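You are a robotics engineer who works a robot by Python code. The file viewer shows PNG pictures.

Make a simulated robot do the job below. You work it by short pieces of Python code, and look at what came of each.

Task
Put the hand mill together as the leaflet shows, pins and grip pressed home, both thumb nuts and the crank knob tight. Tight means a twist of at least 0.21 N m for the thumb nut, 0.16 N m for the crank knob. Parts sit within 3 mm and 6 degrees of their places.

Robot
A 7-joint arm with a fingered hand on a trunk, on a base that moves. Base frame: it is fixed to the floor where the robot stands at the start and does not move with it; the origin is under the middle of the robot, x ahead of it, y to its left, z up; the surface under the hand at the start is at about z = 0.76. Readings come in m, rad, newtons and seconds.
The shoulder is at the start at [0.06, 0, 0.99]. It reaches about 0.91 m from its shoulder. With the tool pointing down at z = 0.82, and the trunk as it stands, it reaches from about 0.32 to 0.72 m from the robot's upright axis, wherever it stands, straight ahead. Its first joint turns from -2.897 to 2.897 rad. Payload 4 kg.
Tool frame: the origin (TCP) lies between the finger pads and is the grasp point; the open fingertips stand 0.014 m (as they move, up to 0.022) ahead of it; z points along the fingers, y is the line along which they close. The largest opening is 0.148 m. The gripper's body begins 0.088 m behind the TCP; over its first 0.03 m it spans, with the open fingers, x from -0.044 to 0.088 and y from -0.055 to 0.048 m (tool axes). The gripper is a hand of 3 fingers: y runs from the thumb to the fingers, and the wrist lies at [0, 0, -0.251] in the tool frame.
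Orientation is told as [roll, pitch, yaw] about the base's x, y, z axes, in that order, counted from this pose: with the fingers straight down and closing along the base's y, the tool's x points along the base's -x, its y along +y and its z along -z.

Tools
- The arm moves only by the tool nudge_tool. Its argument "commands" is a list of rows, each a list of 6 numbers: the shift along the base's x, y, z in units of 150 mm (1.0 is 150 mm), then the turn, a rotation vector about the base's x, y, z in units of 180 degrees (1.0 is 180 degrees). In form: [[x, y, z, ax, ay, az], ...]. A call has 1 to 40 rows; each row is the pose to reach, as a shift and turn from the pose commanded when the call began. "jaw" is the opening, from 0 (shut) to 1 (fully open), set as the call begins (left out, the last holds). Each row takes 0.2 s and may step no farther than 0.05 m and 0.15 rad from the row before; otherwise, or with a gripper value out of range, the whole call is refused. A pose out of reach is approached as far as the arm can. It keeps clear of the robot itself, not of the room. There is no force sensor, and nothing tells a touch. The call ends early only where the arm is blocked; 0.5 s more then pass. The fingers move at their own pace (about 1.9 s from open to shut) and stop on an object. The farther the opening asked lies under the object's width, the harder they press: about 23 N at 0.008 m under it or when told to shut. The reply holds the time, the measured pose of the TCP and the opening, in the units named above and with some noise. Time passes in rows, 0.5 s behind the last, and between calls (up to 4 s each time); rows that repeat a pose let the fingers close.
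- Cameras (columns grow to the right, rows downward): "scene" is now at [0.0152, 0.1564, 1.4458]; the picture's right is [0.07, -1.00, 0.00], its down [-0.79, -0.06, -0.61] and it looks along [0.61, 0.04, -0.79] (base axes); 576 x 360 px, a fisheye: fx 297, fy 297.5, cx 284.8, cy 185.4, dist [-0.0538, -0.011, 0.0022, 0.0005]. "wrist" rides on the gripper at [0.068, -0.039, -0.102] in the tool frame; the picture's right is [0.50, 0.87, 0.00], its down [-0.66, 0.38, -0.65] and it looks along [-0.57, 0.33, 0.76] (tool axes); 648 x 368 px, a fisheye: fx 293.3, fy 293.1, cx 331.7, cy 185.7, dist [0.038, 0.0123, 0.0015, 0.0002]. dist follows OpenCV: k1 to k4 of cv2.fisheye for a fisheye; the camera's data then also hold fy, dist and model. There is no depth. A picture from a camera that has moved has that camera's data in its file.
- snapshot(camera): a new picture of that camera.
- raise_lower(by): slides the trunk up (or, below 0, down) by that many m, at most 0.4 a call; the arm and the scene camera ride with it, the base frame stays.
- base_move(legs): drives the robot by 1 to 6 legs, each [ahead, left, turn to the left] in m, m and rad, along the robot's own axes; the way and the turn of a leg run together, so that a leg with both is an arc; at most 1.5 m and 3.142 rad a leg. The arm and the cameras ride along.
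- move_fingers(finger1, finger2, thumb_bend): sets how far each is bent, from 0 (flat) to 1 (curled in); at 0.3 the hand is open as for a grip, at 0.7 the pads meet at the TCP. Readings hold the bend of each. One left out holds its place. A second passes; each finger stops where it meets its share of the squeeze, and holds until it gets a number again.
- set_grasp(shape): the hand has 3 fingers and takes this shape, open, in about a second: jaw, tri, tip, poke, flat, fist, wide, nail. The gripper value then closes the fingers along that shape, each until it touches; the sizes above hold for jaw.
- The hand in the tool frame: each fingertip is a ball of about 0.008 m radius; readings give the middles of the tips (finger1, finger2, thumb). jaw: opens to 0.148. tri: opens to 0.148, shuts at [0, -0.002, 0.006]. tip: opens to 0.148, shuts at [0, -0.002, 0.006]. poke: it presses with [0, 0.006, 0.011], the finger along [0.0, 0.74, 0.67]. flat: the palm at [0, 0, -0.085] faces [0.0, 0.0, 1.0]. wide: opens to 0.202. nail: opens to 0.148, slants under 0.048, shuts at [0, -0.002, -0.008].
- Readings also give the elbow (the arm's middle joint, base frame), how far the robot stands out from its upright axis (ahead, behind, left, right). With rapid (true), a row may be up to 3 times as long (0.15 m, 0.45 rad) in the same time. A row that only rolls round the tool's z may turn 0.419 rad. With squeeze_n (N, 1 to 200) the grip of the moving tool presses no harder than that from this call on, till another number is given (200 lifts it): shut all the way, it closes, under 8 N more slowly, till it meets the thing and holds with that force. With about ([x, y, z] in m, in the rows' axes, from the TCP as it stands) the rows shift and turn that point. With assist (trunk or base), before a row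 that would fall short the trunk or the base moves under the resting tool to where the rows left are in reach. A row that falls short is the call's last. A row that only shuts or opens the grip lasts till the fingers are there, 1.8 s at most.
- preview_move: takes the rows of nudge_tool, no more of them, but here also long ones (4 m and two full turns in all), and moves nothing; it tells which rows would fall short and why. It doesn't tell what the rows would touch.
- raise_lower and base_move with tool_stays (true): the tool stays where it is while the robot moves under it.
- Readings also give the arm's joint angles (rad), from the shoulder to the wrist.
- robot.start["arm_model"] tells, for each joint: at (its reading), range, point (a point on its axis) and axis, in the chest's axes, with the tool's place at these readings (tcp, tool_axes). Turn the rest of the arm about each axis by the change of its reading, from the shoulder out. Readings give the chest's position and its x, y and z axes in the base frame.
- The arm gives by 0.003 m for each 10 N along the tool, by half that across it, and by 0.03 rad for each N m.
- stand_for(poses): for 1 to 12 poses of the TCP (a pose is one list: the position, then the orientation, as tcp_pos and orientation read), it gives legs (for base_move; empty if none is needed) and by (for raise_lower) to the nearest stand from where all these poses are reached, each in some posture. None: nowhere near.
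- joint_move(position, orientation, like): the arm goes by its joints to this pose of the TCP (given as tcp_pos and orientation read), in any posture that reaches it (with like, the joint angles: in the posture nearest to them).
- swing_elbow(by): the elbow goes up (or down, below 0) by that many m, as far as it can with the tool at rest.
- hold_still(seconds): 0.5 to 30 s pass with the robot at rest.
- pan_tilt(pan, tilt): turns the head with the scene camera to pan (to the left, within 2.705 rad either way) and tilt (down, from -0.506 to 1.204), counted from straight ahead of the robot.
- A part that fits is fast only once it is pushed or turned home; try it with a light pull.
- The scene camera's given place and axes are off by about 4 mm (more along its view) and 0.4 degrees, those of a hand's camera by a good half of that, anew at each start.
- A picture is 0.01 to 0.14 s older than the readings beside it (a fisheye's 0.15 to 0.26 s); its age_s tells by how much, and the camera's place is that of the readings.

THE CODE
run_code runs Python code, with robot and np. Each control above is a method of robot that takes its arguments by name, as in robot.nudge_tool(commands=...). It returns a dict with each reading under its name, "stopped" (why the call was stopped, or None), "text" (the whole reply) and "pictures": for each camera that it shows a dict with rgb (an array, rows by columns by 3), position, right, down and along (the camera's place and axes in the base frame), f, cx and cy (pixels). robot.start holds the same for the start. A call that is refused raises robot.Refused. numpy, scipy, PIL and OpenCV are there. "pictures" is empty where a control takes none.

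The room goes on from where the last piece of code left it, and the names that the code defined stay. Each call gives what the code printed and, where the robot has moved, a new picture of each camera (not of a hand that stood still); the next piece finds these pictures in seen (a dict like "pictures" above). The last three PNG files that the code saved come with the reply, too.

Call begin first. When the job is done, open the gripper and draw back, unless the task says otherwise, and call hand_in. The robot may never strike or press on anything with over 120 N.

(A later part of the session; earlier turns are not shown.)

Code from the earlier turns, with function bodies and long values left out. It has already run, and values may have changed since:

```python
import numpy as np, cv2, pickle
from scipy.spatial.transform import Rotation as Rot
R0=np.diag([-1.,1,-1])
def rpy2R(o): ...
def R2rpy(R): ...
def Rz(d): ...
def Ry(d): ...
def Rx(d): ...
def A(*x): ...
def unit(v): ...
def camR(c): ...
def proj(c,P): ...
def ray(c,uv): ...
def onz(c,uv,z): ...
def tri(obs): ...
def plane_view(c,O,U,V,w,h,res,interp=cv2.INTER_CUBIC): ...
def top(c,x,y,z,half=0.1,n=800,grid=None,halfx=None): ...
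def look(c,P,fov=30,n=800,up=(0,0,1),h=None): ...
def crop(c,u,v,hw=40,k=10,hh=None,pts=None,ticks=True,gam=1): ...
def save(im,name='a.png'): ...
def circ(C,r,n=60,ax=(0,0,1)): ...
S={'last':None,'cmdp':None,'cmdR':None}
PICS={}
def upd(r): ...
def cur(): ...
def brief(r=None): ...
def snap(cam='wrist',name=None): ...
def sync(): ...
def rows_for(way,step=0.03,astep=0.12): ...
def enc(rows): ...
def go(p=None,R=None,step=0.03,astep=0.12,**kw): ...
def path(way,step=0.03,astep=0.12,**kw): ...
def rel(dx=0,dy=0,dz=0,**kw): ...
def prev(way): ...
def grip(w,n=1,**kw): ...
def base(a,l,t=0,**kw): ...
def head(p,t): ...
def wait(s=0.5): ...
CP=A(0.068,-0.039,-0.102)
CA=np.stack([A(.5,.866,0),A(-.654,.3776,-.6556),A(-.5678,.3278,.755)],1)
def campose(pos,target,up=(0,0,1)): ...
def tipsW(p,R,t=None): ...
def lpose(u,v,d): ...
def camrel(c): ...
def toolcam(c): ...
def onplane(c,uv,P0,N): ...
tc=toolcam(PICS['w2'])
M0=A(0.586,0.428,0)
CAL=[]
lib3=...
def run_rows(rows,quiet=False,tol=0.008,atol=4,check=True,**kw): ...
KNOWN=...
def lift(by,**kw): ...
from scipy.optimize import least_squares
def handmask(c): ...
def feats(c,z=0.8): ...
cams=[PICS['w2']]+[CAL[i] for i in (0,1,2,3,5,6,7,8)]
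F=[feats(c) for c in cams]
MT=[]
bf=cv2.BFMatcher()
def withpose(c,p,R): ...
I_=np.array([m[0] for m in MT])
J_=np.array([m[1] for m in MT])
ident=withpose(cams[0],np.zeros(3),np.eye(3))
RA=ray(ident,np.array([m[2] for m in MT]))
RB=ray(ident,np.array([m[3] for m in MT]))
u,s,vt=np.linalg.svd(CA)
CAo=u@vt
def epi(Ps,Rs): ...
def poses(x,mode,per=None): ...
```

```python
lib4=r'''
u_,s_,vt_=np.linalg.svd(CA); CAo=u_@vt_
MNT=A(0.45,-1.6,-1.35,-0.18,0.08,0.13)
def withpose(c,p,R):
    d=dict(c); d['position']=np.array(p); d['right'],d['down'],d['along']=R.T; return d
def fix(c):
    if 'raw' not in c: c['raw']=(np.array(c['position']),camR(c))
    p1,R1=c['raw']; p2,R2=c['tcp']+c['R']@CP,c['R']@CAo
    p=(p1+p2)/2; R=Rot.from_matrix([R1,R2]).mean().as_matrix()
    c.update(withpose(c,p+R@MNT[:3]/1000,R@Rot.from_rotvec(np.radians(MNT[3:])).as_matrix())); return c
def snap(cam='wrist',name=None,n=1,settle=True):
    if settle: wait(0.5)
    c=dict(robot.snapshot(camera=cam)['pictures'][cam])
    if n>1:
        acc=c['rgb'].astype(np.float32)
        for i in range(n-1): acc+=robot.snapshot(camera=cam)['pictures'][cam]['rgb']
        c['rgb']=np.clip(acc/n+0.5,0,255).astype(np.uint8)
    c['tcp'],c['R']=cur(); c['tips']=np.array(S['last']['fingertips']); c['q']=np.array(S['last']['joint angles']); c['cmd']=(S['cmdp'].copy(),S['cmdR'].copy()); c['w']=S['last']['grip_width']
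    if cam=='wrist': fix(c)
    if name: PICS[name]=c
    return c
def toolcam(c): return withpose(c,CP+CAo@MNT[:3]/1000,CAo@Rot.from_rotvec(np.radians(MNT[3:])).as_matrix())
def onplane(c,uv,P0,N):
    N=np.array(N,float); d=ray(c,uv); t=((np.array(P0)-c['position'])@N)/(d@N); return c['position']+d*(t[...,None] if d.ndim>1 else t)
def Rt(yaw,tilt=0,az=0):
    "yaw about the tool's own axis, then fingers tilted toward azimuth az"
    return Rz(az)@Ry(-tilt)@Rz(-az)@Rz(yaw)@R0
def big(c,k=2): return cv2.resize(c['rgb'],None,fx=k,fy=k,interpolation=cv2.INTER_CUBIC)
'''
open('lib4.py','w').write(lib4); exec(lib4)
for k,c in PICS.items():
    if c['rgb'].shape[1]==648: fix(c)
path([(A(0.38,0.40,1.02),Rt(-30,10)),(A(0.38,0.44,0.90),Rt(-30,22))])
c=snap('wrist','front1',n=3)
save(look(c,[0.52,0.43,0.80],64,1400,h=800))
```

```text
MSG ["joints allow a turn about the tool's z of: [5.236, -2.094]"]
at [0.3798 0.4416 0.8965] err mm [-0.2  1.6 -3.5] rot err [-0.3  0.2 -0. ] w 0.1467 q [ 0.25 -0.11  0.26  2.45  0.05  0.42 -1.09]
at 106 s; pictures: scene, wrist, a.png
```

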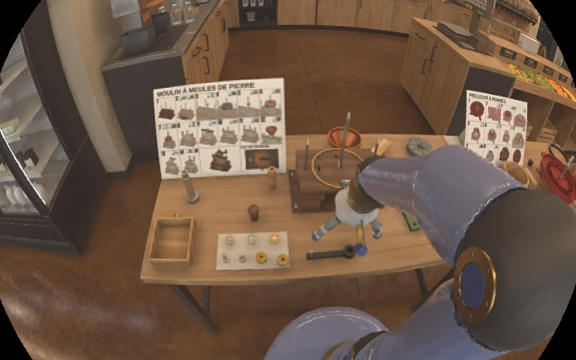

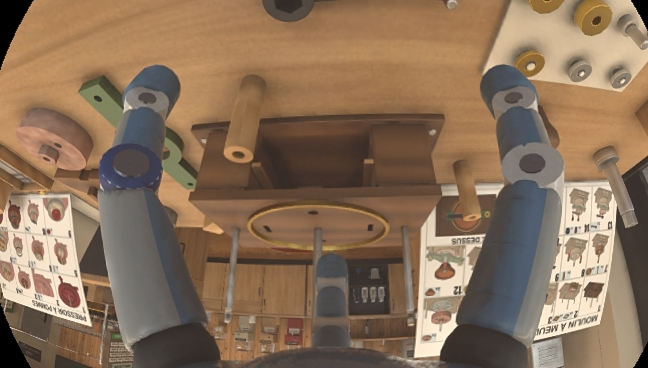

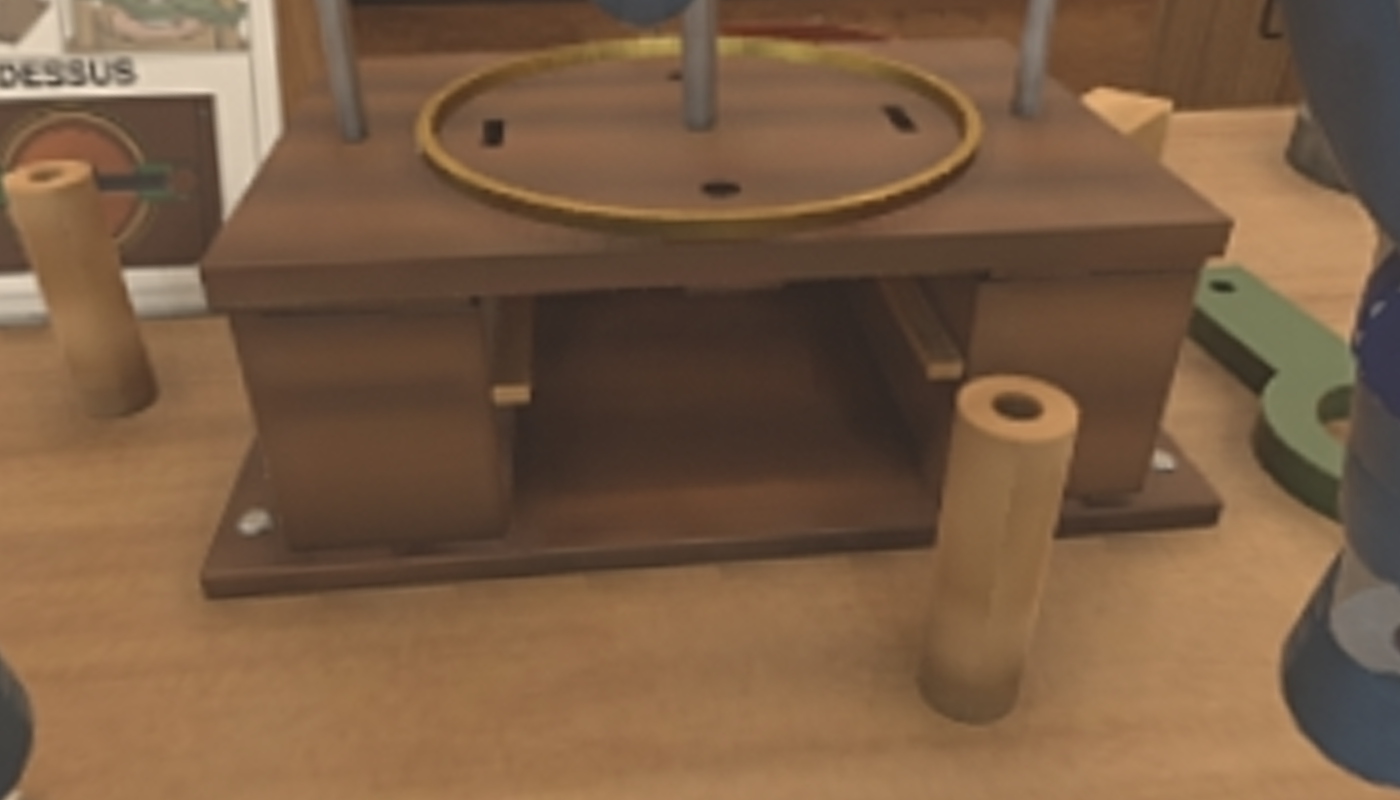

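```python
lib5=r'''
KNOWN.append('joints allow')
_proj,_ray=proj,ray
def proj(c,P):
    if c.get('model')!='pin': return _proj(c,P)
    P=np.asarray(P,float); q=(P-c['position'])@camR(c)
    return q[...,:2]/q[...,2:]*c['f']+A(c['cx'],c['cy'])
def ray(c,uv):
    if c.get('model')!='pin': return _ray(c,uv)
    uv=np.asarray(uv,float); d=np.concatenate([(uv-A(c['cx'],c['cy']))/c['f'],np.ones(uv.shape[:-1]+(1,))],-1)
    return (d/np.linalg.norm(d,axis=-1,keepdims=True))@camR(c).T
def vcam(c,P,fov=30,n=700,h=None,up=(0,0,1),gam=1):
    h=h or n
    d=unit(np.array(P)-c['position']); r=np.cross(d,up)
    if np.linalg.norm(r)<0.1: r=np.cross(d,[1,0,0])
    r=unit(r); dn=np.cross(d,r); res=2*np.tan(np.radians(fov/2))/n
    im=plane_view(c,c['position']+d,r,dn,n,h,res)
    if gam!=1: im=(255*(im/255.)**gam).astype(np.uint8)
    return dict(model='pin',position=c['position'].copy(),right=r,down=dn,along=d,f=1/res,cx=n/2,cy=h/2,rgb=im)
def zoom(c,P,half,n=700,h=None,**kw):
    return vcam(c,P,2*np.degrees(np.arctan(half/np.linalg.norm(np.array(P)-c['position']))),n,h,**kw)
def draw(c,pts=(),col=(0,255,0),lines=(),ticks=True,r=1):
    im=c['rgb'].copy()
    if len(pts):
        for p in proj(c,np.vstack([np.array(q).reshape(-1,3) for q in pts])):
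            if np.abs(p).max()<5000: cv2.circle(im,(int(round(p[0])),int(round(p[1]))),r,col,-1)
    for L in lines:
        L=np.array(L,float); q=proj(c,np.vstack([np.linspace(L[i],L[i+1],8) for i in range(len(L)-1)]))
        cv2.polylines(im,[np.round(q*16).astype(np.int32)],False,col,1,cv2.LINE_AA,4)
    if ticks:
        for x in range(100,im.shape[1],100): cv2.line(im,(x,0),(x,8),(0,255,255),1); cv2.putText(im,str(x),(x-12,20),0,0.38,(0,255,255),1)
        for y in range(100,im.shape[0],100): cv2.line(im,(0,y),(8,y),(0,255,255),1); cv2.putText(im,str(y),(10,y+4),0,0.38,(0,255,255),1)
    return im
'''
open('lib5.py','w').write(lib5); exec(lib5)
path([(A(0.38,0.56,0.90),Rt(-50,20,-20))])
c=snap('wrist','front2',n=3)
V2=vcam(c,[0.52,0.43,0.80],56,1400,800); save(draw(V2),'a.png')
path([(A(0.40,0.67,0.88),Rt(-30,-10))])
c=snap('wrist','tray1',n=3)
T1=zoom(c,[0.37,0.67,0.76],0.11,1400,900); save(draw(T1),'b.png')
```

```text
at [0.3792 0.5604 0.8984] err mm [-0.8  0.4 -1.6] rot err [-0.1 -0.1 -0.2] w 0.1467 q [ 0.18  0.04  0.71  2.28 -0.5   0.66  0.2 ]
at [0.3992 0.6705 0.8785] err mm [-0.8  0.5 -1.5] rot err [-0.3  0.1  0. ] w 0.1467 q [ 0.04  0.59  0.78  1.69 -0.32  1.18 -0.23]
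at 110 s; pictures: scene, wrist, a.png, b.png
```

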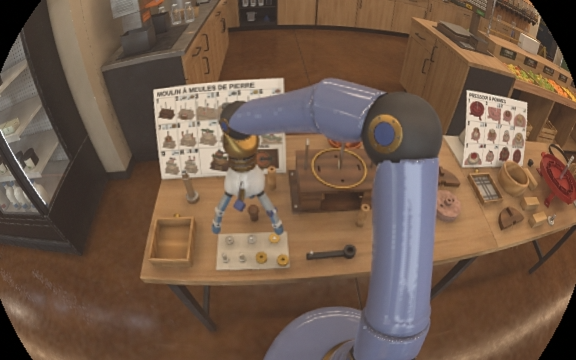

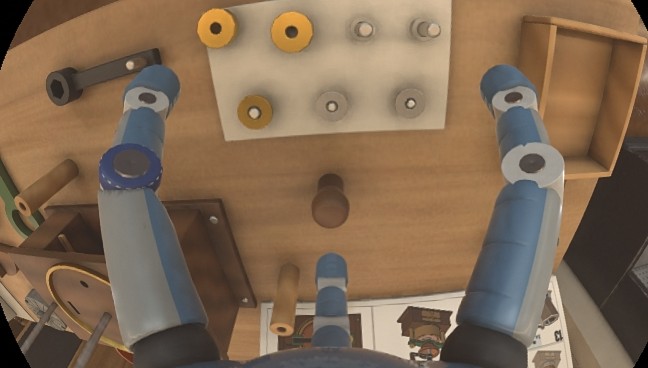

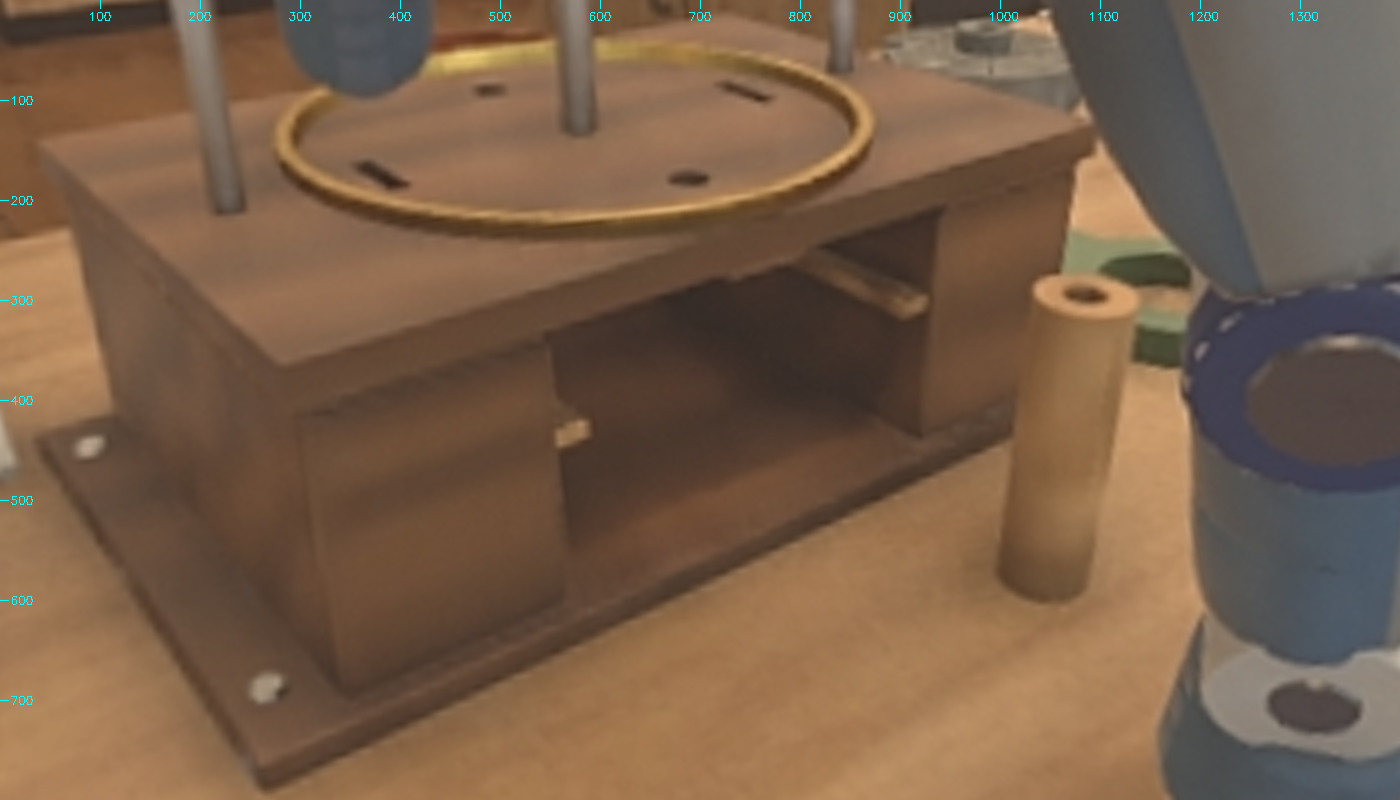

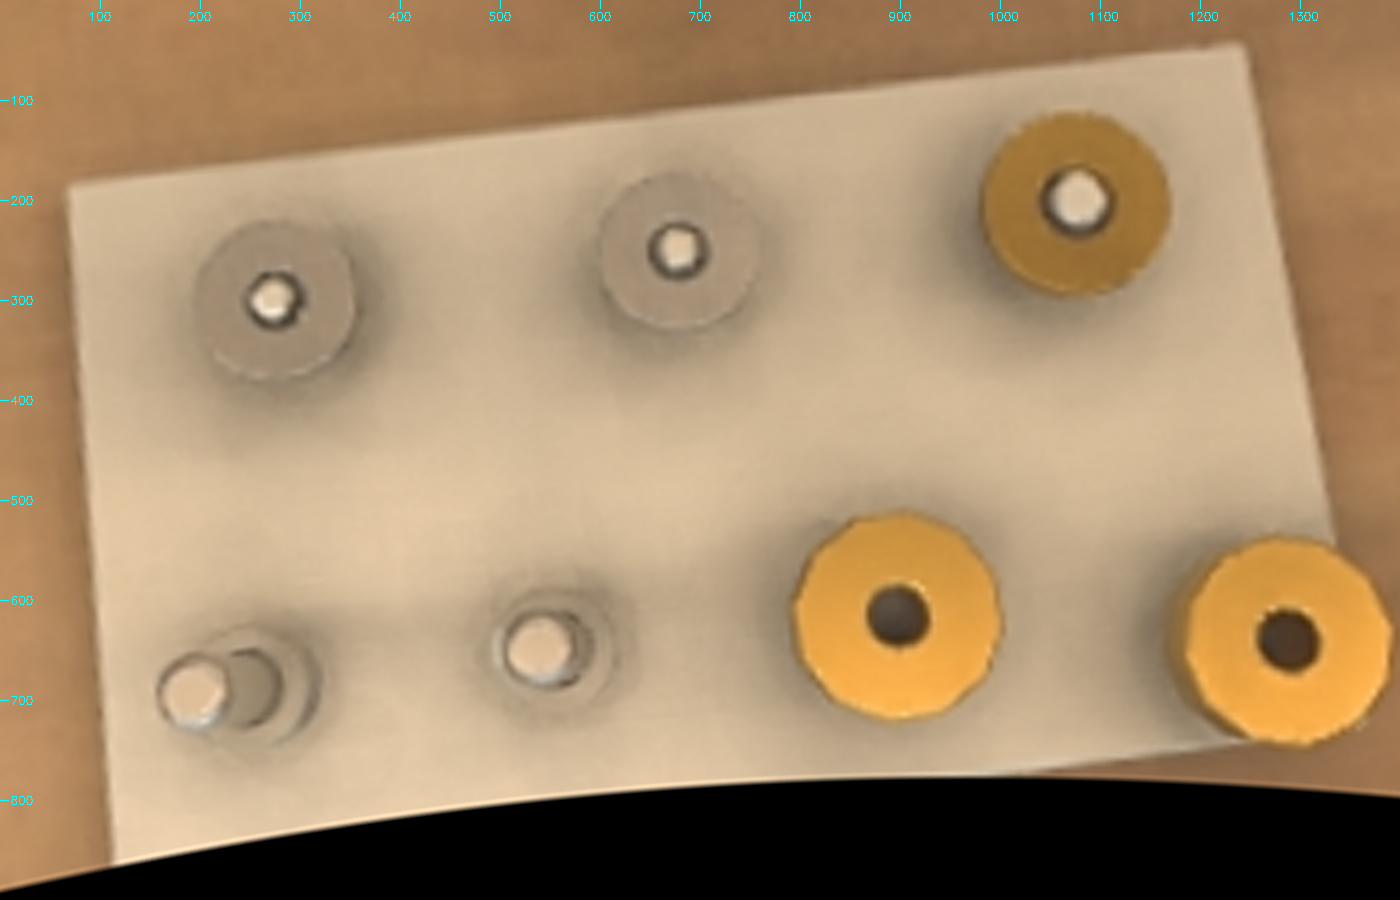

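```python
V1=vcam(PICS['front1'],[0.52,0.43,0.80],64,1400,800)
pp=dict(topFL=((201,265),(283,367)),topFR=((1231,222),(1092,124)),botFLt=((201,580),(258,770)),botFLb=((206,598),(264,790)),screwFL=((254,522),(266,687)),opLB=((508,536),(568,603)),opLT=((483,298),(548,333)),opRT=((980,272),(943,208)),railLt=((529,386),(589,420)),railLb=((530,402),(590,438)),railRt=((962,362),(928,295)),holeF=((720,189),(688,178)),spacer=((1017,405),(1086,294)),slotL=((493,132),(382,175)),slotR=((899,118),(746,91)))
for k,(a,b) in pp.items(): print(k,*tri([(V1,a),(V2,b)]))
ims=[top(PICS[k],0.586,0.428,0.846,0.14,700,grid=None,halfx=0.1) for k in ['cal0','cal1','cal2','cal3']]
save(np.vstack([np.hstack(ims[:2]),np.hstack(ims[2:])]))
```

```text
topFL [0.4941 0.5405 0.8544] [[0.0, 2.3], [-0.6, -2.7]]
topFR [0.5101 0.3028 0.853 ] [[0.0, -0.2], [0.0, 0.2]]
botFLt [0.4916 0.5603 0.7672] [[-0.0, 0.1], [-0.0, -0.1]]
botFLb [0.491  0.5601 0.7617] [[0.0, -0.5], [0.2, 0.6]]
screwFL [0.5109 0.5515 0.7707] [[0.1, -0.8], [0.3, 0.9]]
opLB [0.5004 0.4821 0.7706] [[-0.1, 2.1], [-0.7, -2.3]]
opLT [0.5026 0.4816 0.8409] [[-0.0, 0.3], [-0.1, -0.4]]
opRT [0.5051 0.3638 0.8432] [[-0.1, 1.5], [-0.2, -1.3]]
railLt [0.5022 0.4729 0.8167] [[-0.0, 0.3], [-0.1, -0.3]]
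railLb [0.5019 0.473  0.8122] [[-0.0, 0.5], [-0.1, -0.5]]
railRt [0.5068 0.3644 0.8176] [[-0.0, 0.1], [-0.0, -0.1]]
holeF [0.5335 0.4243 0.8547] [[0.0, -0.9], [0.2, 0.9]]
spacer [0.4516 0.37   0.8403] [[-0.0, 0.7], [-0.2, -0.6]]
slotL [0.5783 0.4858 0.8549] [[-0.0, -0.4], [0.1, 0.4]]
slotR [0.5852 0.3683 0.855 ] [[0.1, -1.4], [0.2, 1.3]]
at 110 s; pictures: a.png
```

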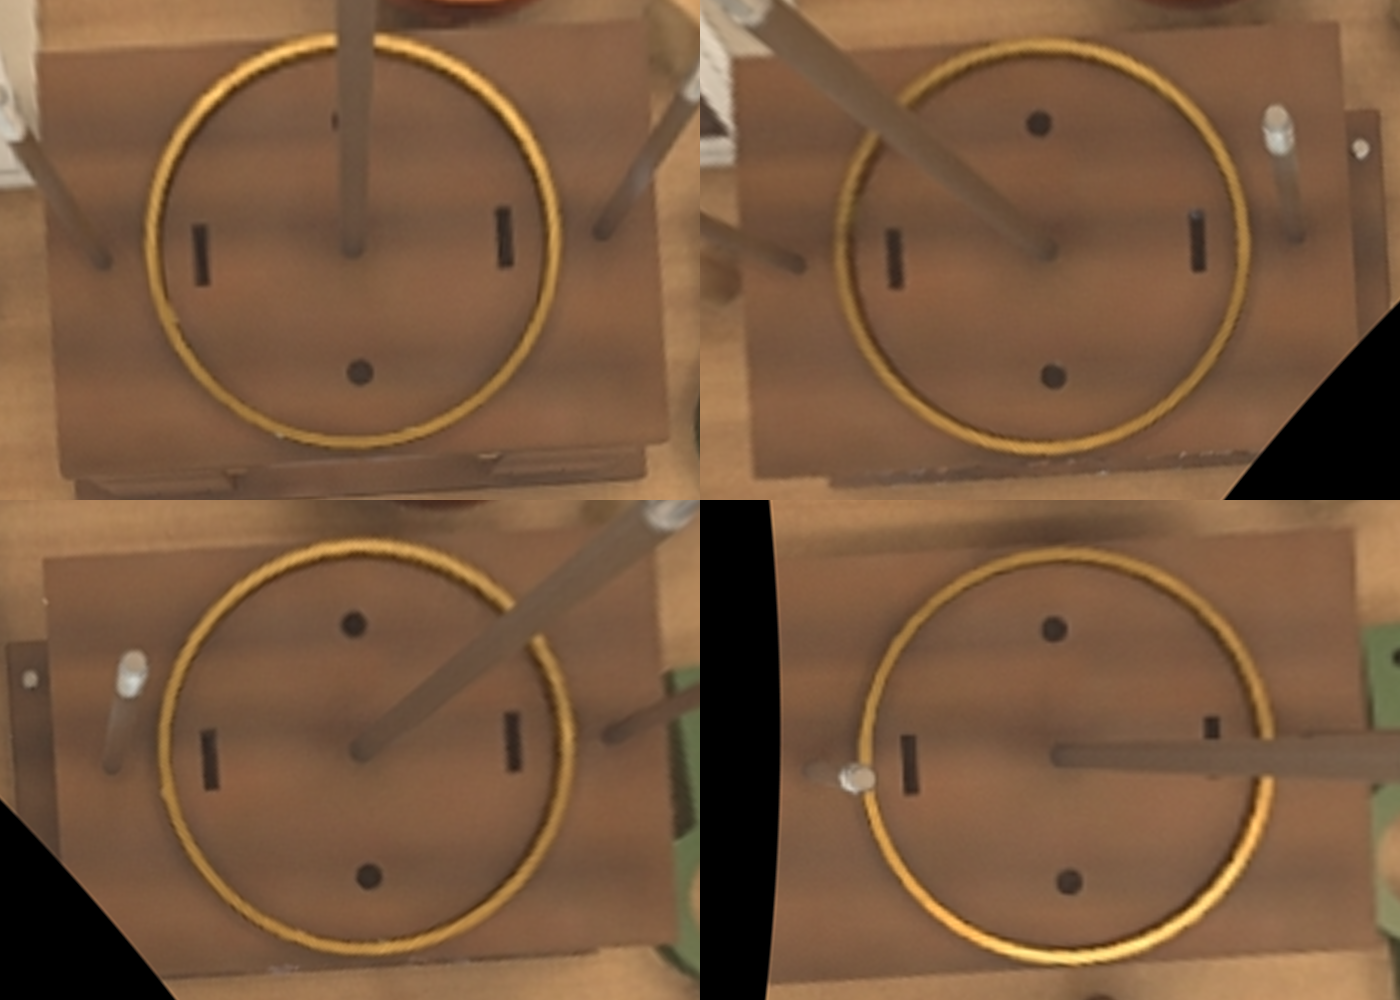

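```python
lib6=r'''
from scipy.optimize import least_squares
from scipy.ndimage import map_coordinates, gaussian_filter1d
def handmask(c,grow=0.003):
    if c['rgb'].shape[1]!=648: return np.ones(c['rgb'].shape[:2],np.uint8)
    if 'mask' in c: return c['mask']
    t=toolcam(c); m=np.ones((368,648),np.uint8)
    for tip in c['tips']:
        e=unit([tip[0],tip[1],0]); r=np.hypot(tip[0],tip[1])
        kn=np.interp(r,[0.008,0.023,0.082],[0.052,0.058,0.064])
        pts=[e*0.036+A(0,0,-0.095),e*kn+A(0,0,-0.05),e*np.interp(r,[0.008,0.023,0.082],[0.02,0.032,0.074])+A(0,0,-0.02),tip]; rad=[0.013,0.013,0.0105,0.0095]
        for i in range(3):
            for s in np.linspace(0,1,10):
                P=pts[i]*(1-s)+pts[i+1]*s; rr=rad[i]*(1-s)+rad[i+1]*s+grow*0.5
                uv=proj(t,P); cv2.circle(m,(int(uv[0]),int(uv[1])),int(300*rr/np.linalg.norm(P-t['position'])+1),0,-1)
    m[345:]=0; m[c['rgb'].max(2)<6]=0
    c['mask']=m; return m
def seg(a,b,n=12): return np.linspace(np.array(a,float),np.array(b,float),n)
def arc(C,r,a0=0,a1=360,n=48,M=np.eye(3)):
    t=np.radians(np.linspace(a0,a1,n)); return np.array(C)+r*np.stack([np.cos(t),np.sin(t),0*t],1)@M.T
def azim(c,C): d=c['position']-np.array(C); return np.degrees(np.arctan2(d[1],d[0]))
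def near(c,C,r,span=80,n=24): a=azim(c,C); return arc(C,r,a-span,a+span,n)
def far(c,C,r,span=80,n=24): a=azim(c,C)+180; return arc(C,r,a-span,a+span,n)
def sil(c,P0,P1,r,n=12):
    P0=np.array(P0,float);P1=np.array(P1,float); ax=unit(P1-P0); d=c['position']-P0; d=d-ax*(d@ax); D=np.linalg.norm(d); d/=D; s=np.cross(ax,d)
    k=min(r/D,0.999); return [seg(P0+o,P1+o,n) for o in (r*(k*d+np.sqrt(1-k*k)*s),r*(k*d-np.sqrt(1-k*k)*s))]
def _pn(c,cv):
    uv=proj(c,cv); t=np.gradient(uv,axis=0); t/=np.linalg.norm(t,axis=1,keepdims=True)+1e-9
    return uv,np.stack([-t[:,1],t[:,0]],1)
def find_edges(c,uv,nr,srch,minG=2.0,usemask=True):
    s=np.arange(-srch-1.5,srch+1.51,0.25); Q=(uv[:,None]+nr[:,None]*s[None,:,None]); tg=np.stack([nr[:,1],-nr[:,0]],1)[:,None]
    if 'lin' not in c: c['lin']=c['rgb'].astype(np.float32)
    v=sum(cv2.remap(c['lin'],(Q+tg*o)[...,0].astype(np.float32),(Q+tg*o)[...,1].astype(np.float32),cv2.INTER_CUBIC,borderMode=cv2.BORDER_REPLICATE) for o in(-.7,0,.7))/3
    g=np.linalg.norm(gaussian_filter1d(v,2.0,axis=1,order=1),axis=2)*4/np.sqrt(3)
    pk=np.zeros_like(g,bool); pk[:,1:-1]=(g[:,1:-1]>=g[:,:-2])&(g[:,1:-1]>g[:,2:]); pk&=np.abs(s)<=srch
    sc=np.where(pk,g*np.exp(-0.5*(s/(0.7*srch))**2),0); i=np.clip(sc.argmax(1),1,len(s)-2); k=np.arange(len(uv))
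    a,b,d=g[k,i-1],g[k,i],g[k,i+1]; off=s[i]+0.25*np.clip(0.5*(a-d)/(a-2*b+d-1e-9),-1,1)
    H,W=c['rgb'].shape[:2]; ok=(sc.max(1)>0)&(b>minG)&(uv[:,0]>3)&(uv[:,0]<W-4)&(uv[:,1]>2)&(uv[:,1]<H-3)
    if usemask: ok&=handmask(c)[np.clip(uv[:,1].astype(int),0,H-1),np.clip(uv[:,0].astype(int),0,W-1)]>0
    return uv+nr*off[:,None],ok,b
def fit(model,x0,sig,srchs=(5,3,2,1.5),minG=2.0,usemask=True,verbose=True,prior=None):
    "model(x)->list of (cam,[curves]); x in mm/deg; sig: prior sigmas"
    x0=np.array(x0,float); x=x0.copy(); sig=np.array(sig,float); xp=x0 if prior is None else np.array(prior,float)
    for sr in srchs:
        T=[]
        for c,cvs in model(x):
            pn=[_pn(c,cv) for cv in cvs]; uv=np.vstack([p[0] for p in pn]); nr=np.vstack([p[1] for p in pn])
            e,ok,g=find_edges(c,uv,nr,sr,minG,usemask); T.append((e,nr,ok,np.clip(g/10,0.3,1)))
        def f(x):
            out=[(((proj(c,np.vstack(cvs))-e)*nr).sum(1)*w)[ok] for (c,cvs),(e,nr,ok,w) in zip(model(x),T)]
            return np.concatenate(out)
        fs=max(0.25,sr*0.12)
        def g_(x):
            r=f(x); r=np.sign(r)*fs*np.sqrt(np.log1p((r/fs)**2))
            return np.r_[r,(x-xp)/sig*0.5]
        r=least_squares(g_,x,x_scale=1.0,diff_step=None,max_nfev=25); x=r.x
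    res=f(x)
    if verbose: print('fit n',len(res),'of',sum(len(t[0]) for t in T),'med %.2f in0.5 %.2f'%(np.median(np.abs(res)),(np.abs(res)<0.5).mean()))
    return x
def adj(c,d):
    "camera moved by d: mm in world, deg in world"
    if 'lin' not in c: c['lin']=c['rgb'].astype(np.float32)
    handmask(c)
    return withpose(c,c['position']+np.array(d[:3])/1000,Rot.from_rotvec(np.radians(d[3:6])).as_matrix()@camR(c))
def show(items,P,half,name='a.png',n=700,h=None,gam=1,cols=2,up=(0,0,1)):
    ims=[]
    for c,cvs in items:
        v=zoom(c,P,half,n,h,gam=gam,up=up); ims.append(draw(v,cvs))
    while len(ims)%cols and len(ims)>cols: ims.append(ims[0]*0)
    save(np.vstack([np.hstack(ims[i:i+cols]) for i in range(0,len(ims),cols)]),name)
'''
open('lib6.py','w').write(lib6); exec(lib6)
names=['cal0','cal1','cal2','cal3','cal5','cal8','front1','front2']
# x: cx,cy,z,yaw, halfX,halfY, ringRo, ringH, studY, spindleR, studR, holeX, holeR, slotY, slotHX, slotHY
def millmodel(x):
    O=x[:3]/1000; Rm=Rz(x[3]); W=lambda *p: O+Rm@A(*p)/1000
    hx,hy,ro,rh,sy,sr,tr,hX,hR,slY,sx,sw=x[4:16]
    out=[]
    for k,nm in enumerate(names):
        c=adj(PICS[nm],x[16+6*k:22+6*k])
        cv=[seg(W(-hx,-hy,0),W(-hx,hy,0),20),seg(W(hx,-hy,0),W(hx,hy,0),20),seg(W(-hx,hy,0),W(hx,hy,0),16),seg(W(-hx,-hy,0),W(hx,-hy,0),16)]
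        cv+=[far(c,W(0,0,rh),ro/1000,70,24)]
        cv+=sil(c,W(0,0,15),W(0,0,160),sr/1000,16)
        for s in(1,-1):
            cv+=sil(c,W(0,s*sy,10),W(0,s*sy,80),tr/1000,8)
            cv+=[arc(W(s*hX,0,0),hR/1000,0,330,12)]
            cv+=[seg(W(-sx*.7,s*slY+t*sw,0),W(sx*.7,s*slY+t*sw,0),5) for t in(1,-1)]+[seg(W(t*sx,s*slY-sw*.3,0),W(t*sx,s*slY+sw*.3,0),2) for t in(1,-1)]
        out.append((c,cv))
    return out
x0=np.r_[584,427,854,3.3, 82,119,81,5,97,5,4,49.5,5,59,12,3,np.zeros(6*len(names))]
sg=np.r_[5,5,5,2,np.ones(12)*3,np.tile([1,1,1,.12,.12,.12],len(names))]
xm=fit(millmodel,x0,sg,(5,4,3,2,1.5))
print(xm[:16]); print(np.round(xm[16:].reshape(-1,6),2))
it=millmodel(xm); show([it[0],it[2],it[6],it[7]],[0.585,0.427,0.91],0.16)
```

```text
fit n 1383 of 1696 med 0.12 in0.5 0.92
[583.8109 426.6555 854.2815   3.3983  82.6775 119.6067  79.5677   5.3331  97.7358   4.8332   3.8396  49.4064   4.9914  59.3427  11.8667   2.8659]
[[-0.27 -0.1   0.28 -0.05  0.01 -0.  ]
 [-0.09 -0.41  0.22  0.01 -0.    0.02]
 [ 0.07  0.13 -0.04  0.02 -0.02 -0.03]
 [-0.21 -0.16 -0.07 -0.01 -0.04 -0.04]
 [ 0.11  0.24  0.29 -0.02 -0.01  0.02]
 [ 0.58  0.43 -0.92 -0.02  0.03  0.04]
 [-0.39 -0.25  0.2   0.01 -0.03 -0.04]
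 [ 0.21  0.14  0.03 -0.02  0.04  0.01]]
at 110 s; pictures: a.png
```

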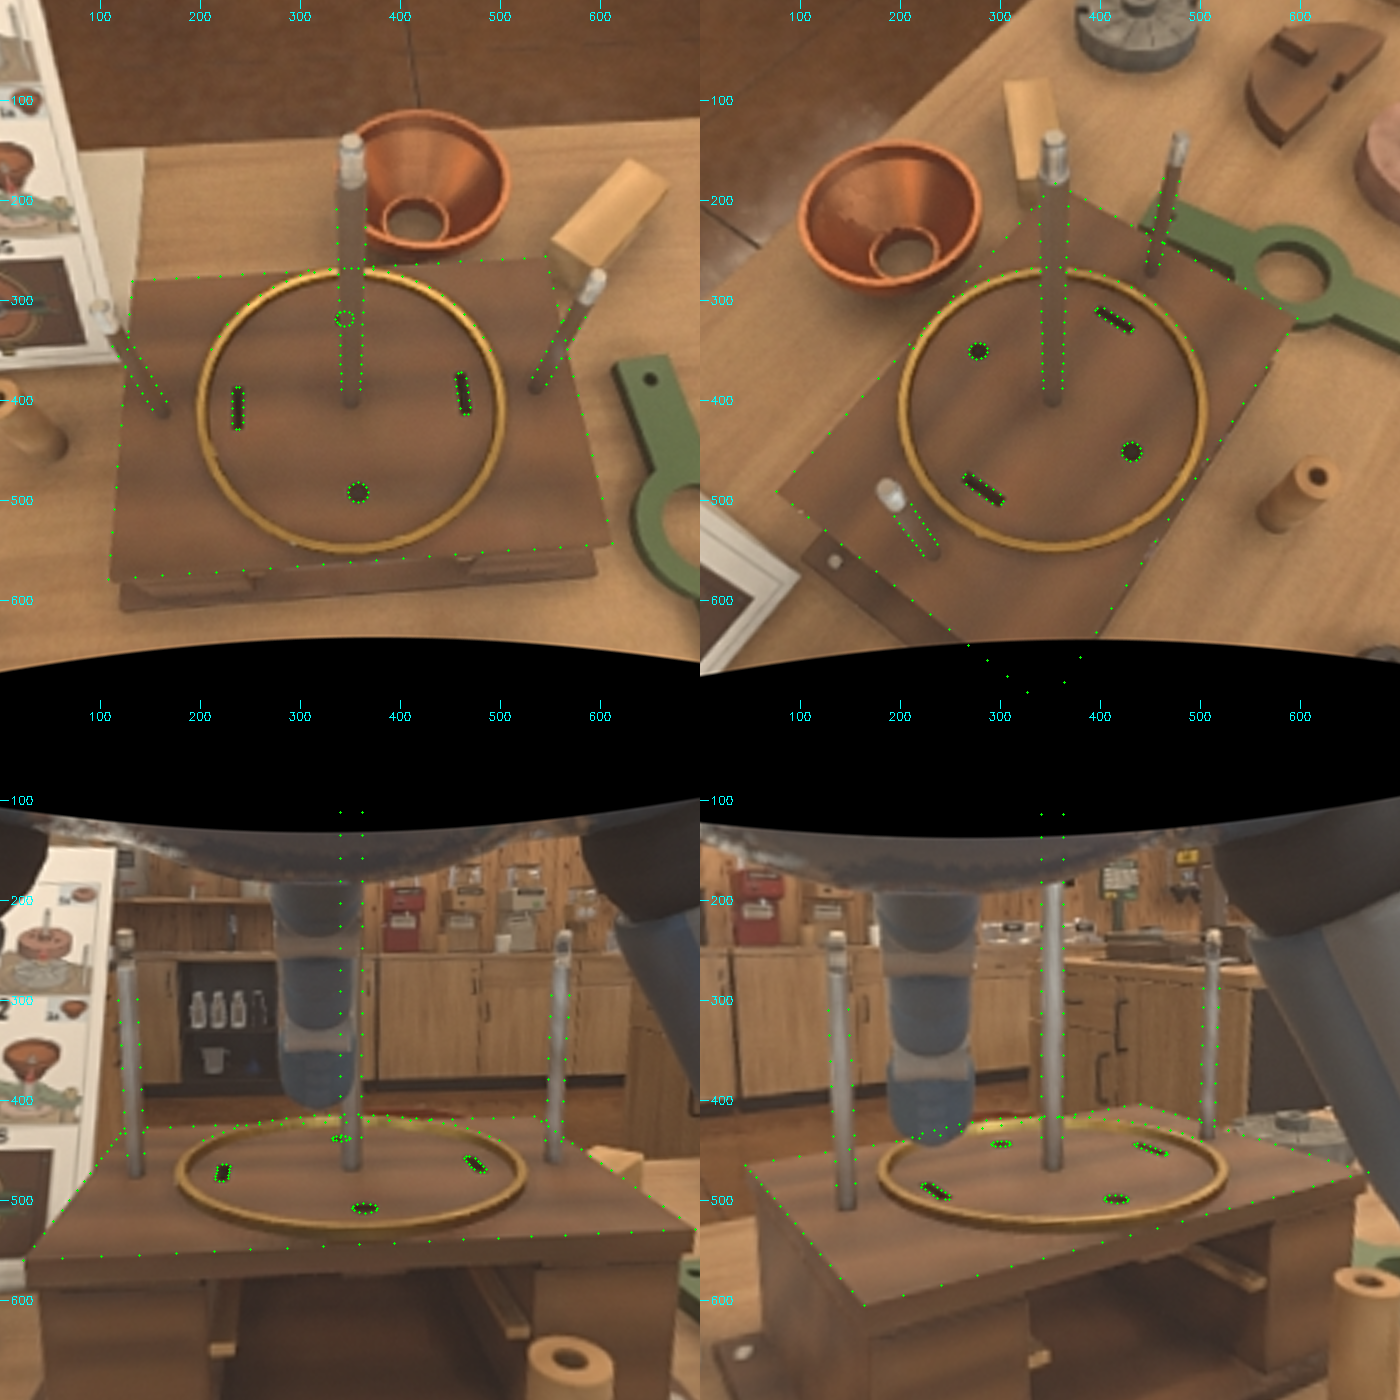

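```python
lib7=r'''
def side(c,P,half=0.02,n=400,h=None,grid=0.005,gam=1):
    "rectified view on the upright plane through P that faces the camera"
    h=h or n; P=np.array(P,float); d=P-c['position']; d[2]=0; d=unit(d); r=np.cross(d,[0,0,1]); res=2*half/n
    im=plane_view(c,P,r,[0,0,-1],n,h,res).copy()
    if gam!=1: im=(255*(im/255.)**gam).astype(np.uint8)
    for z in np.arange(np.ceil((P[2]-h/2*res)/grid),(P[2]+h/2*res)/grid)*grid:
        v=int(round(h/2-(z-P[2])/res)); cv2.line(im,(0,v),(12,v),(0,255,255),1); cv2.line(im,(n-12,v),(n,v),(0,255,255),1); cv2.putText(im,'%.0f'%(z*1000),(14,v+4),0,0.4,(0,255,255),1)
    for s in np.arange(-np.floor(half/grid),half/grid)*grid:
        u=int(round(n/2+s/res)); cv2.line(im,(u,0),(u,16 if abs(s)<1e-9 else 8),(0,255,255),1); cv2.line(im,(u,h-(16 if abs(s)<1e-9 else 8)),(u,h),(0,255,255),1)
    return im
MILL=dict(O=A(583.81,426.66,854.28)/1000,yaw=3.40)
def MW(*p): return MILL['O']+Rz(MILL['yaw'])@A(*p)/1000
def WM(P): return (np.array(P)-MILL['O'])@Rz(MILL['yaw'])*1000
'''
open('lib7.py','w').write(lib7); exec(lib7)
CAMS={nm:it[k][0] for k,nm in enumerate(names)}
a=[side(CAMS[k],MW(0,0,175),0.015,340,700) for k in['cal0','cal2','cal8']]+[side(PICS['cal7'],MW(0,0,175),0.015,340,700)]
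b=[side(CAMS[k],MW(0,s*97.7,95),0.015,340,600) for k,s in[('front1',1),('front1',-1),('front2',1),('cal8',-1)]]
save(np.vstack([np.hstack(a),np.hstack(b)]))
for k,(a,b) in pp.items(): print(k,WM(tri([(V1,a),(V2,b)])[0]))
im=plane_view(CAMS['front1'],MW(-78,0,-45),Rz(3.4)@A(0,-1,0),[0,0,-1],1400,1000,0.0001)
save((255*(im/255.)**0.7).astype(np.uint8),'b.png')
```

```text
topFL [-82.7635 118.946    0.1512]
topFR [ -80.8899 -119.3198   -1.2858]
botFLt [-84.0765 138.8262 -87.123 ]
botFLb [-84.6908 138.6628 -92.5825]
screwFL [-65.3382 128.8921 -83.5861]
opLB [-79.992  60.285 -83.644]
opLT [-77.8125  59.6956 -13.3544]
opRT [-82.2803 -58.0808 -11.0682]
railLt [-78.7711  50.9901 -37.5514]
railLb [-79.0081  51.1119 -42.0953]
railRt [-80.5202 -57.5423 -36.6408]
holeF [-50.41     0.5933   0.4095]
spacer [-135.3657  -48.6777  -13.9494]
slotL [-2.0223 59.4116  0.6636]
slotR [ -2.0721 -58.372    0.7485]
at 110 s; pictures: a.png, b.png
```

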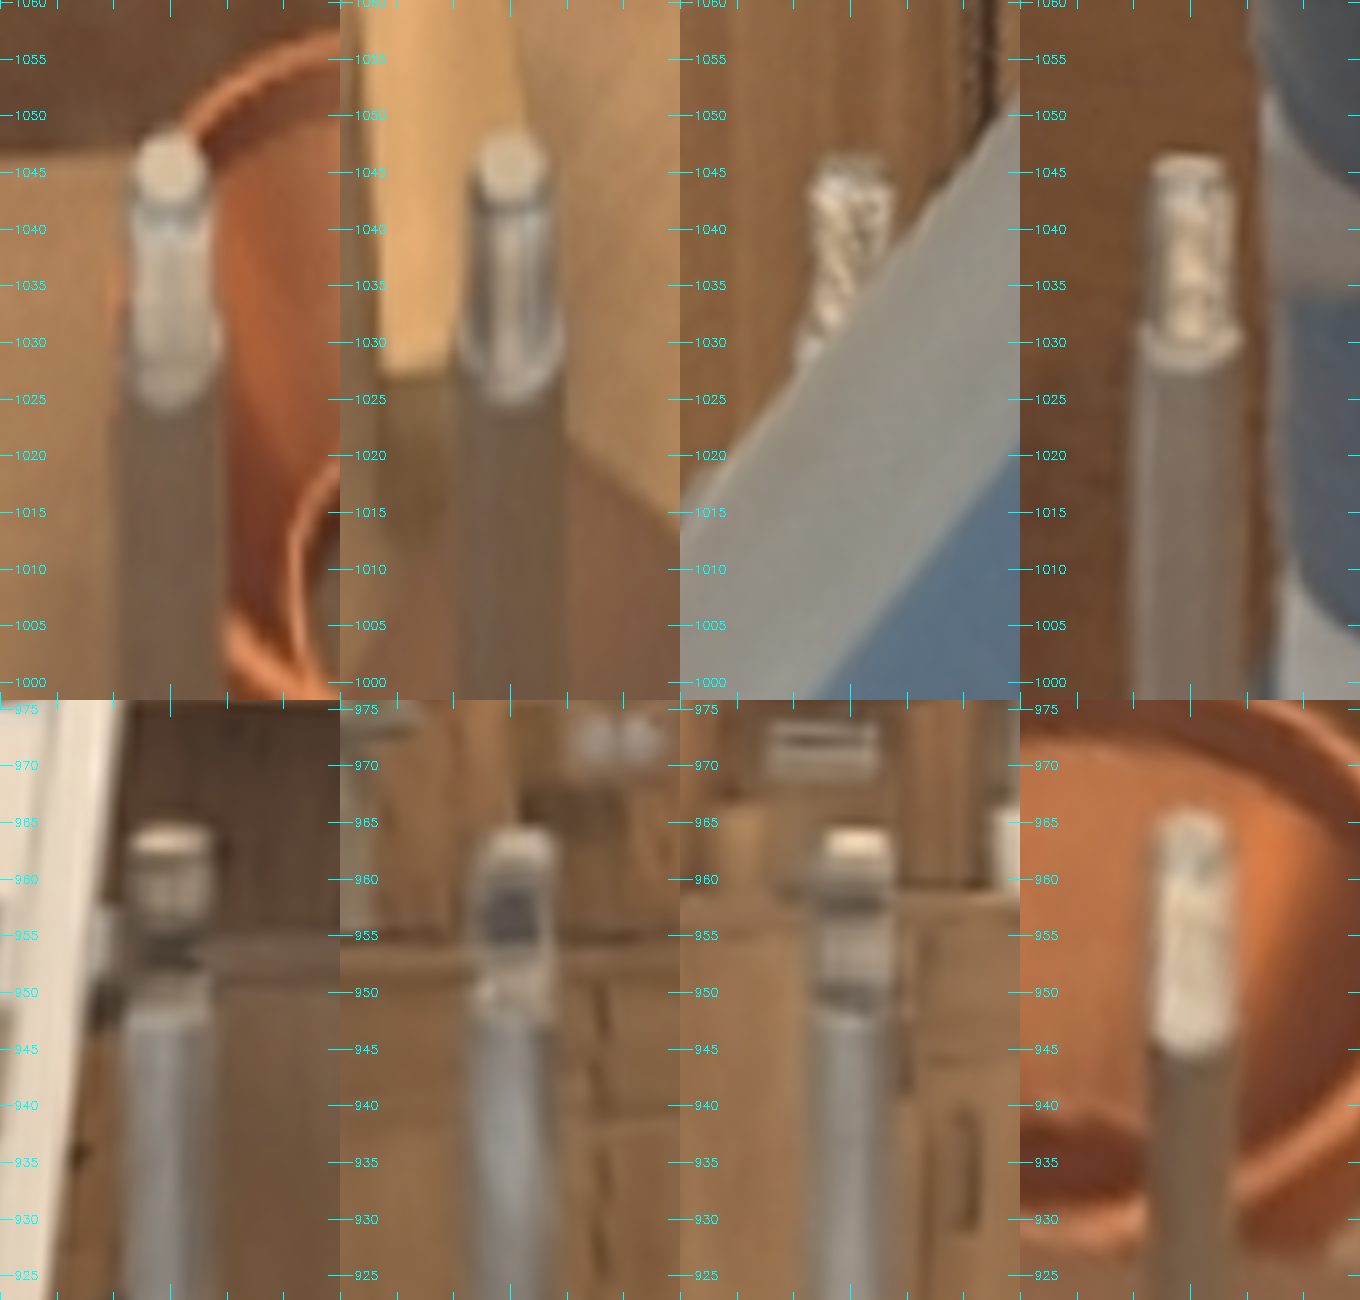

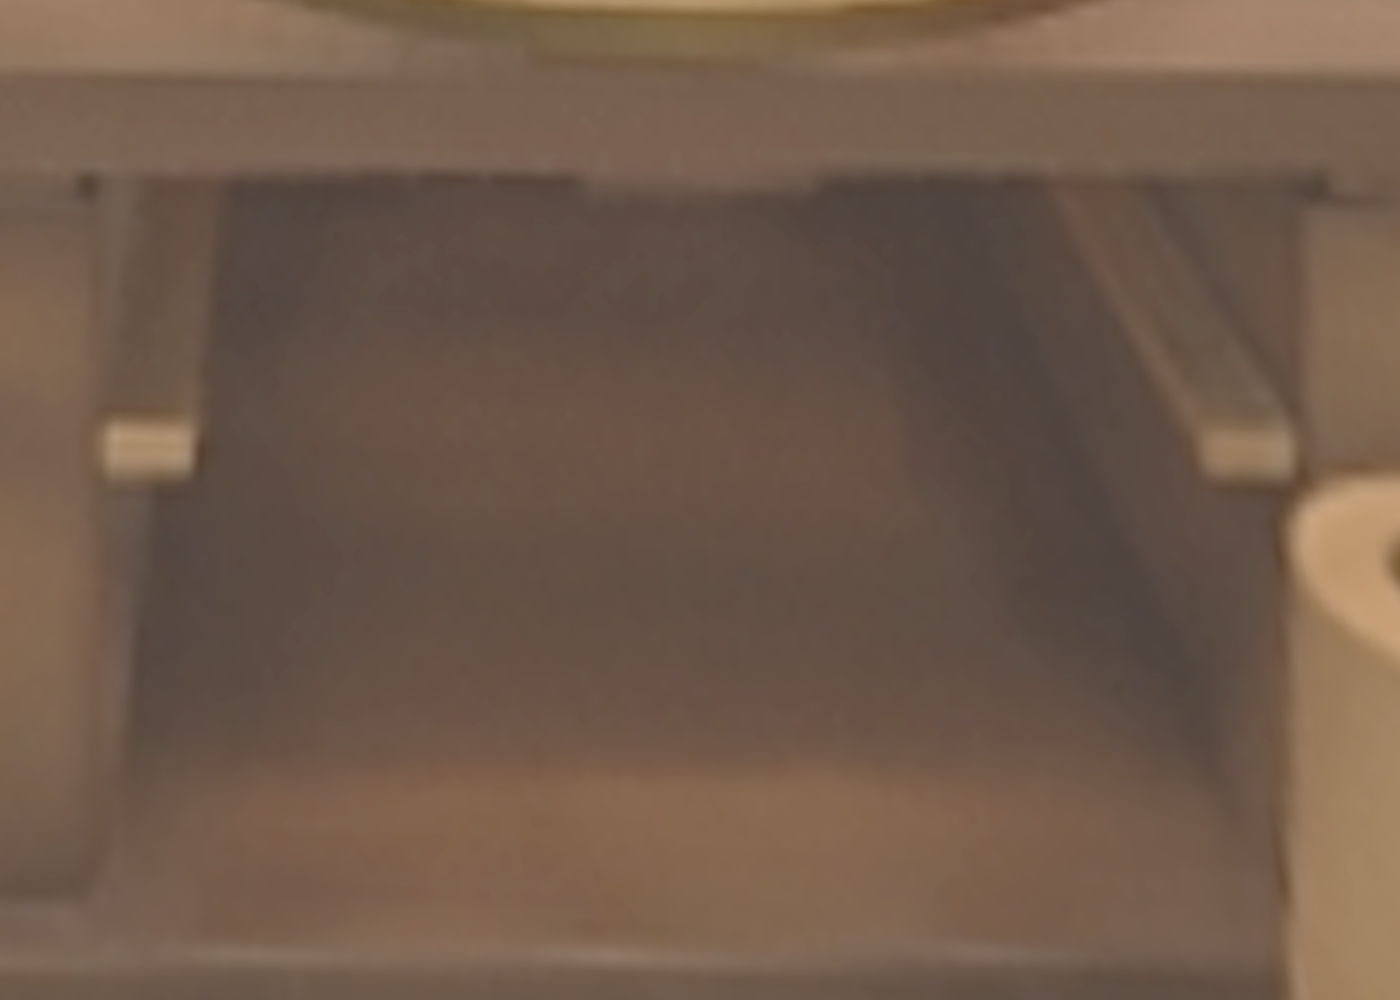

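```python
go(A(0.33,0.66,0.86),Rt(-30,0)); c=snap('wrist','tray2',n=3)
path([(A(0.36,0.72,0.90),Rt(0,0)),(A(0.37,0.80,0.90),Rt(45,0))]); c=snap('wrist','drw1',n=3)
path([(A(0.35,0.86,0.92),Rt(0,0)),(A(0.35,0.89,0.92),Rt(-30,0))]); c=snap('wrist','drw2',n=3)
path([(A(0.40,0.76,0.92),Rt(-80,0)),(A(0.38,0.74,0.87),Rt(-120,0))]); c=snap('wrist','tray3',n=3)
save(np.vstack([np.hstack([PICS[a]['rgb'],PICS[b]['rgb']]) for a,b in[('tray2','drw1'),('drw2','tray3')]]))
```

```text
at [0.3283 0.6582 0.8572] err mm [-1.7 -1.8 -2.8] rot err [-0.4 -0.2  0. ] w 0.1467 q [ 0.06  0.33  0.82  2.11 -0.33  0.83 -0.1 ]
at [0.3699 0.7992 0.8965] err mm [-0.1 -0.8 -3.5] rot err [-0.2 -0.1  0.2] w 0.1467 q [-0.16  0.72  1.02  1.56 -0.64  1.23 -1.08]
at [0.3484 0.89   0.9175] err mm [-1.6  0.  -2.5] rot err [-0.1 -0.2 -0. ] w 0.1467 q [-0.57  0.76  0.7   1.22 -0.48  1.33  0.2 ]
at [0.3787 0.7399 0.8673] err mm [-1.3 -0.1 -2.7] rot err [-0.2 -0.1 -0. ] w 0.1467 q [-0.42  0.48  0.39  1.75 -0.22  0.96  1.41]
at 122 s; pictures: scene, wrist, a.png
```

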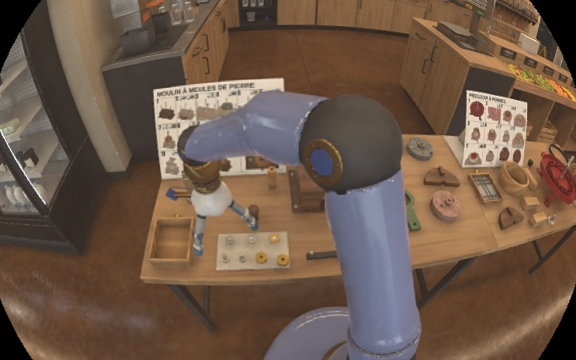

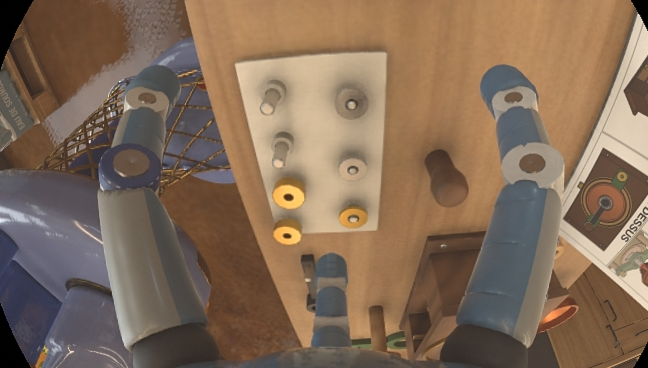

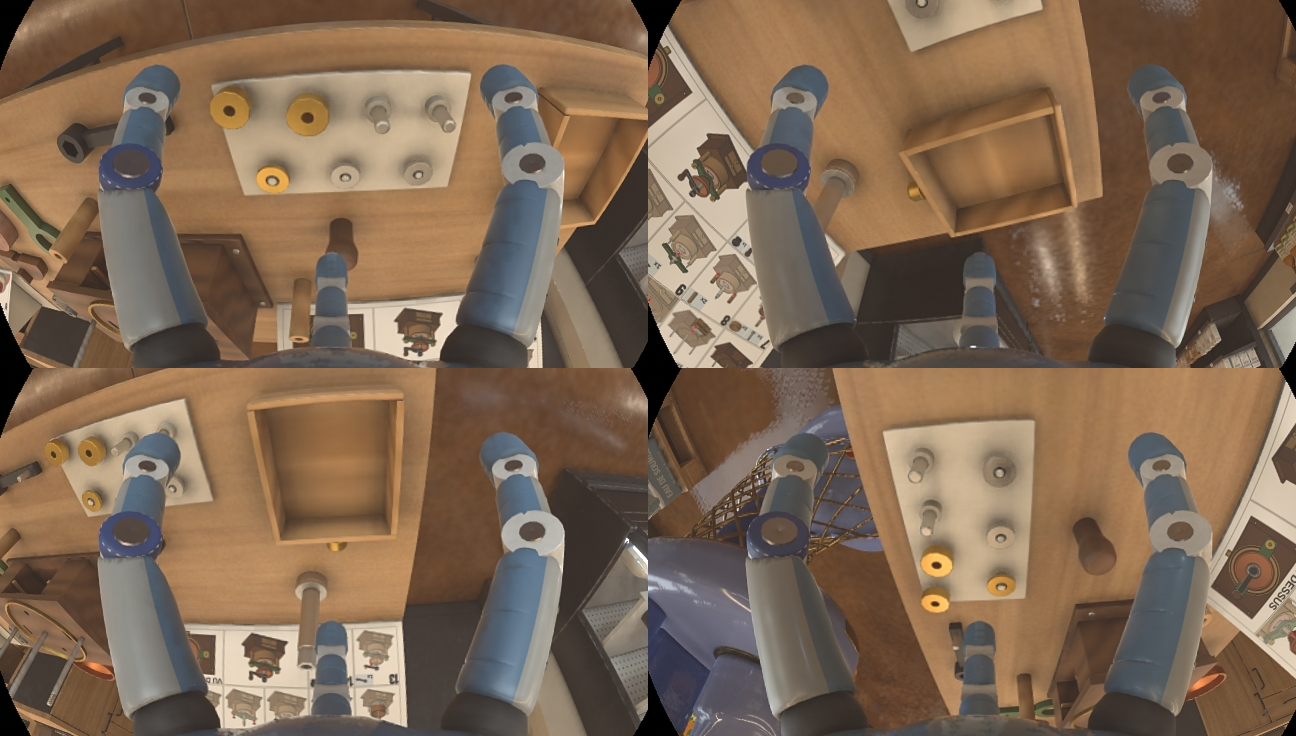

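```python
S['cmdp']=S['cmdp']+A(-1.1,-0.2,-2.6)/1000
T2=zoom(PICS['tray2'],[0.37,0.67,0.765],0.125,1400,800); T3=zoom(PICS['tray3'],[0.39,0.67,0.765],0.12,1100,1000)
save(draw(T2),'a.png'); save(draw(T3),'b.png')
D1=zoom(PICS['drw1'],[0.38,0.89,0.78],0.1,700); D2=zoom(PICS['drw2'],[0.38,0.89,0.78],0.1,700)
save([draw(D1),draw(D2)],'c.png')
```

```text
at 122 s; pictures: a.png, b.png, c.png
```

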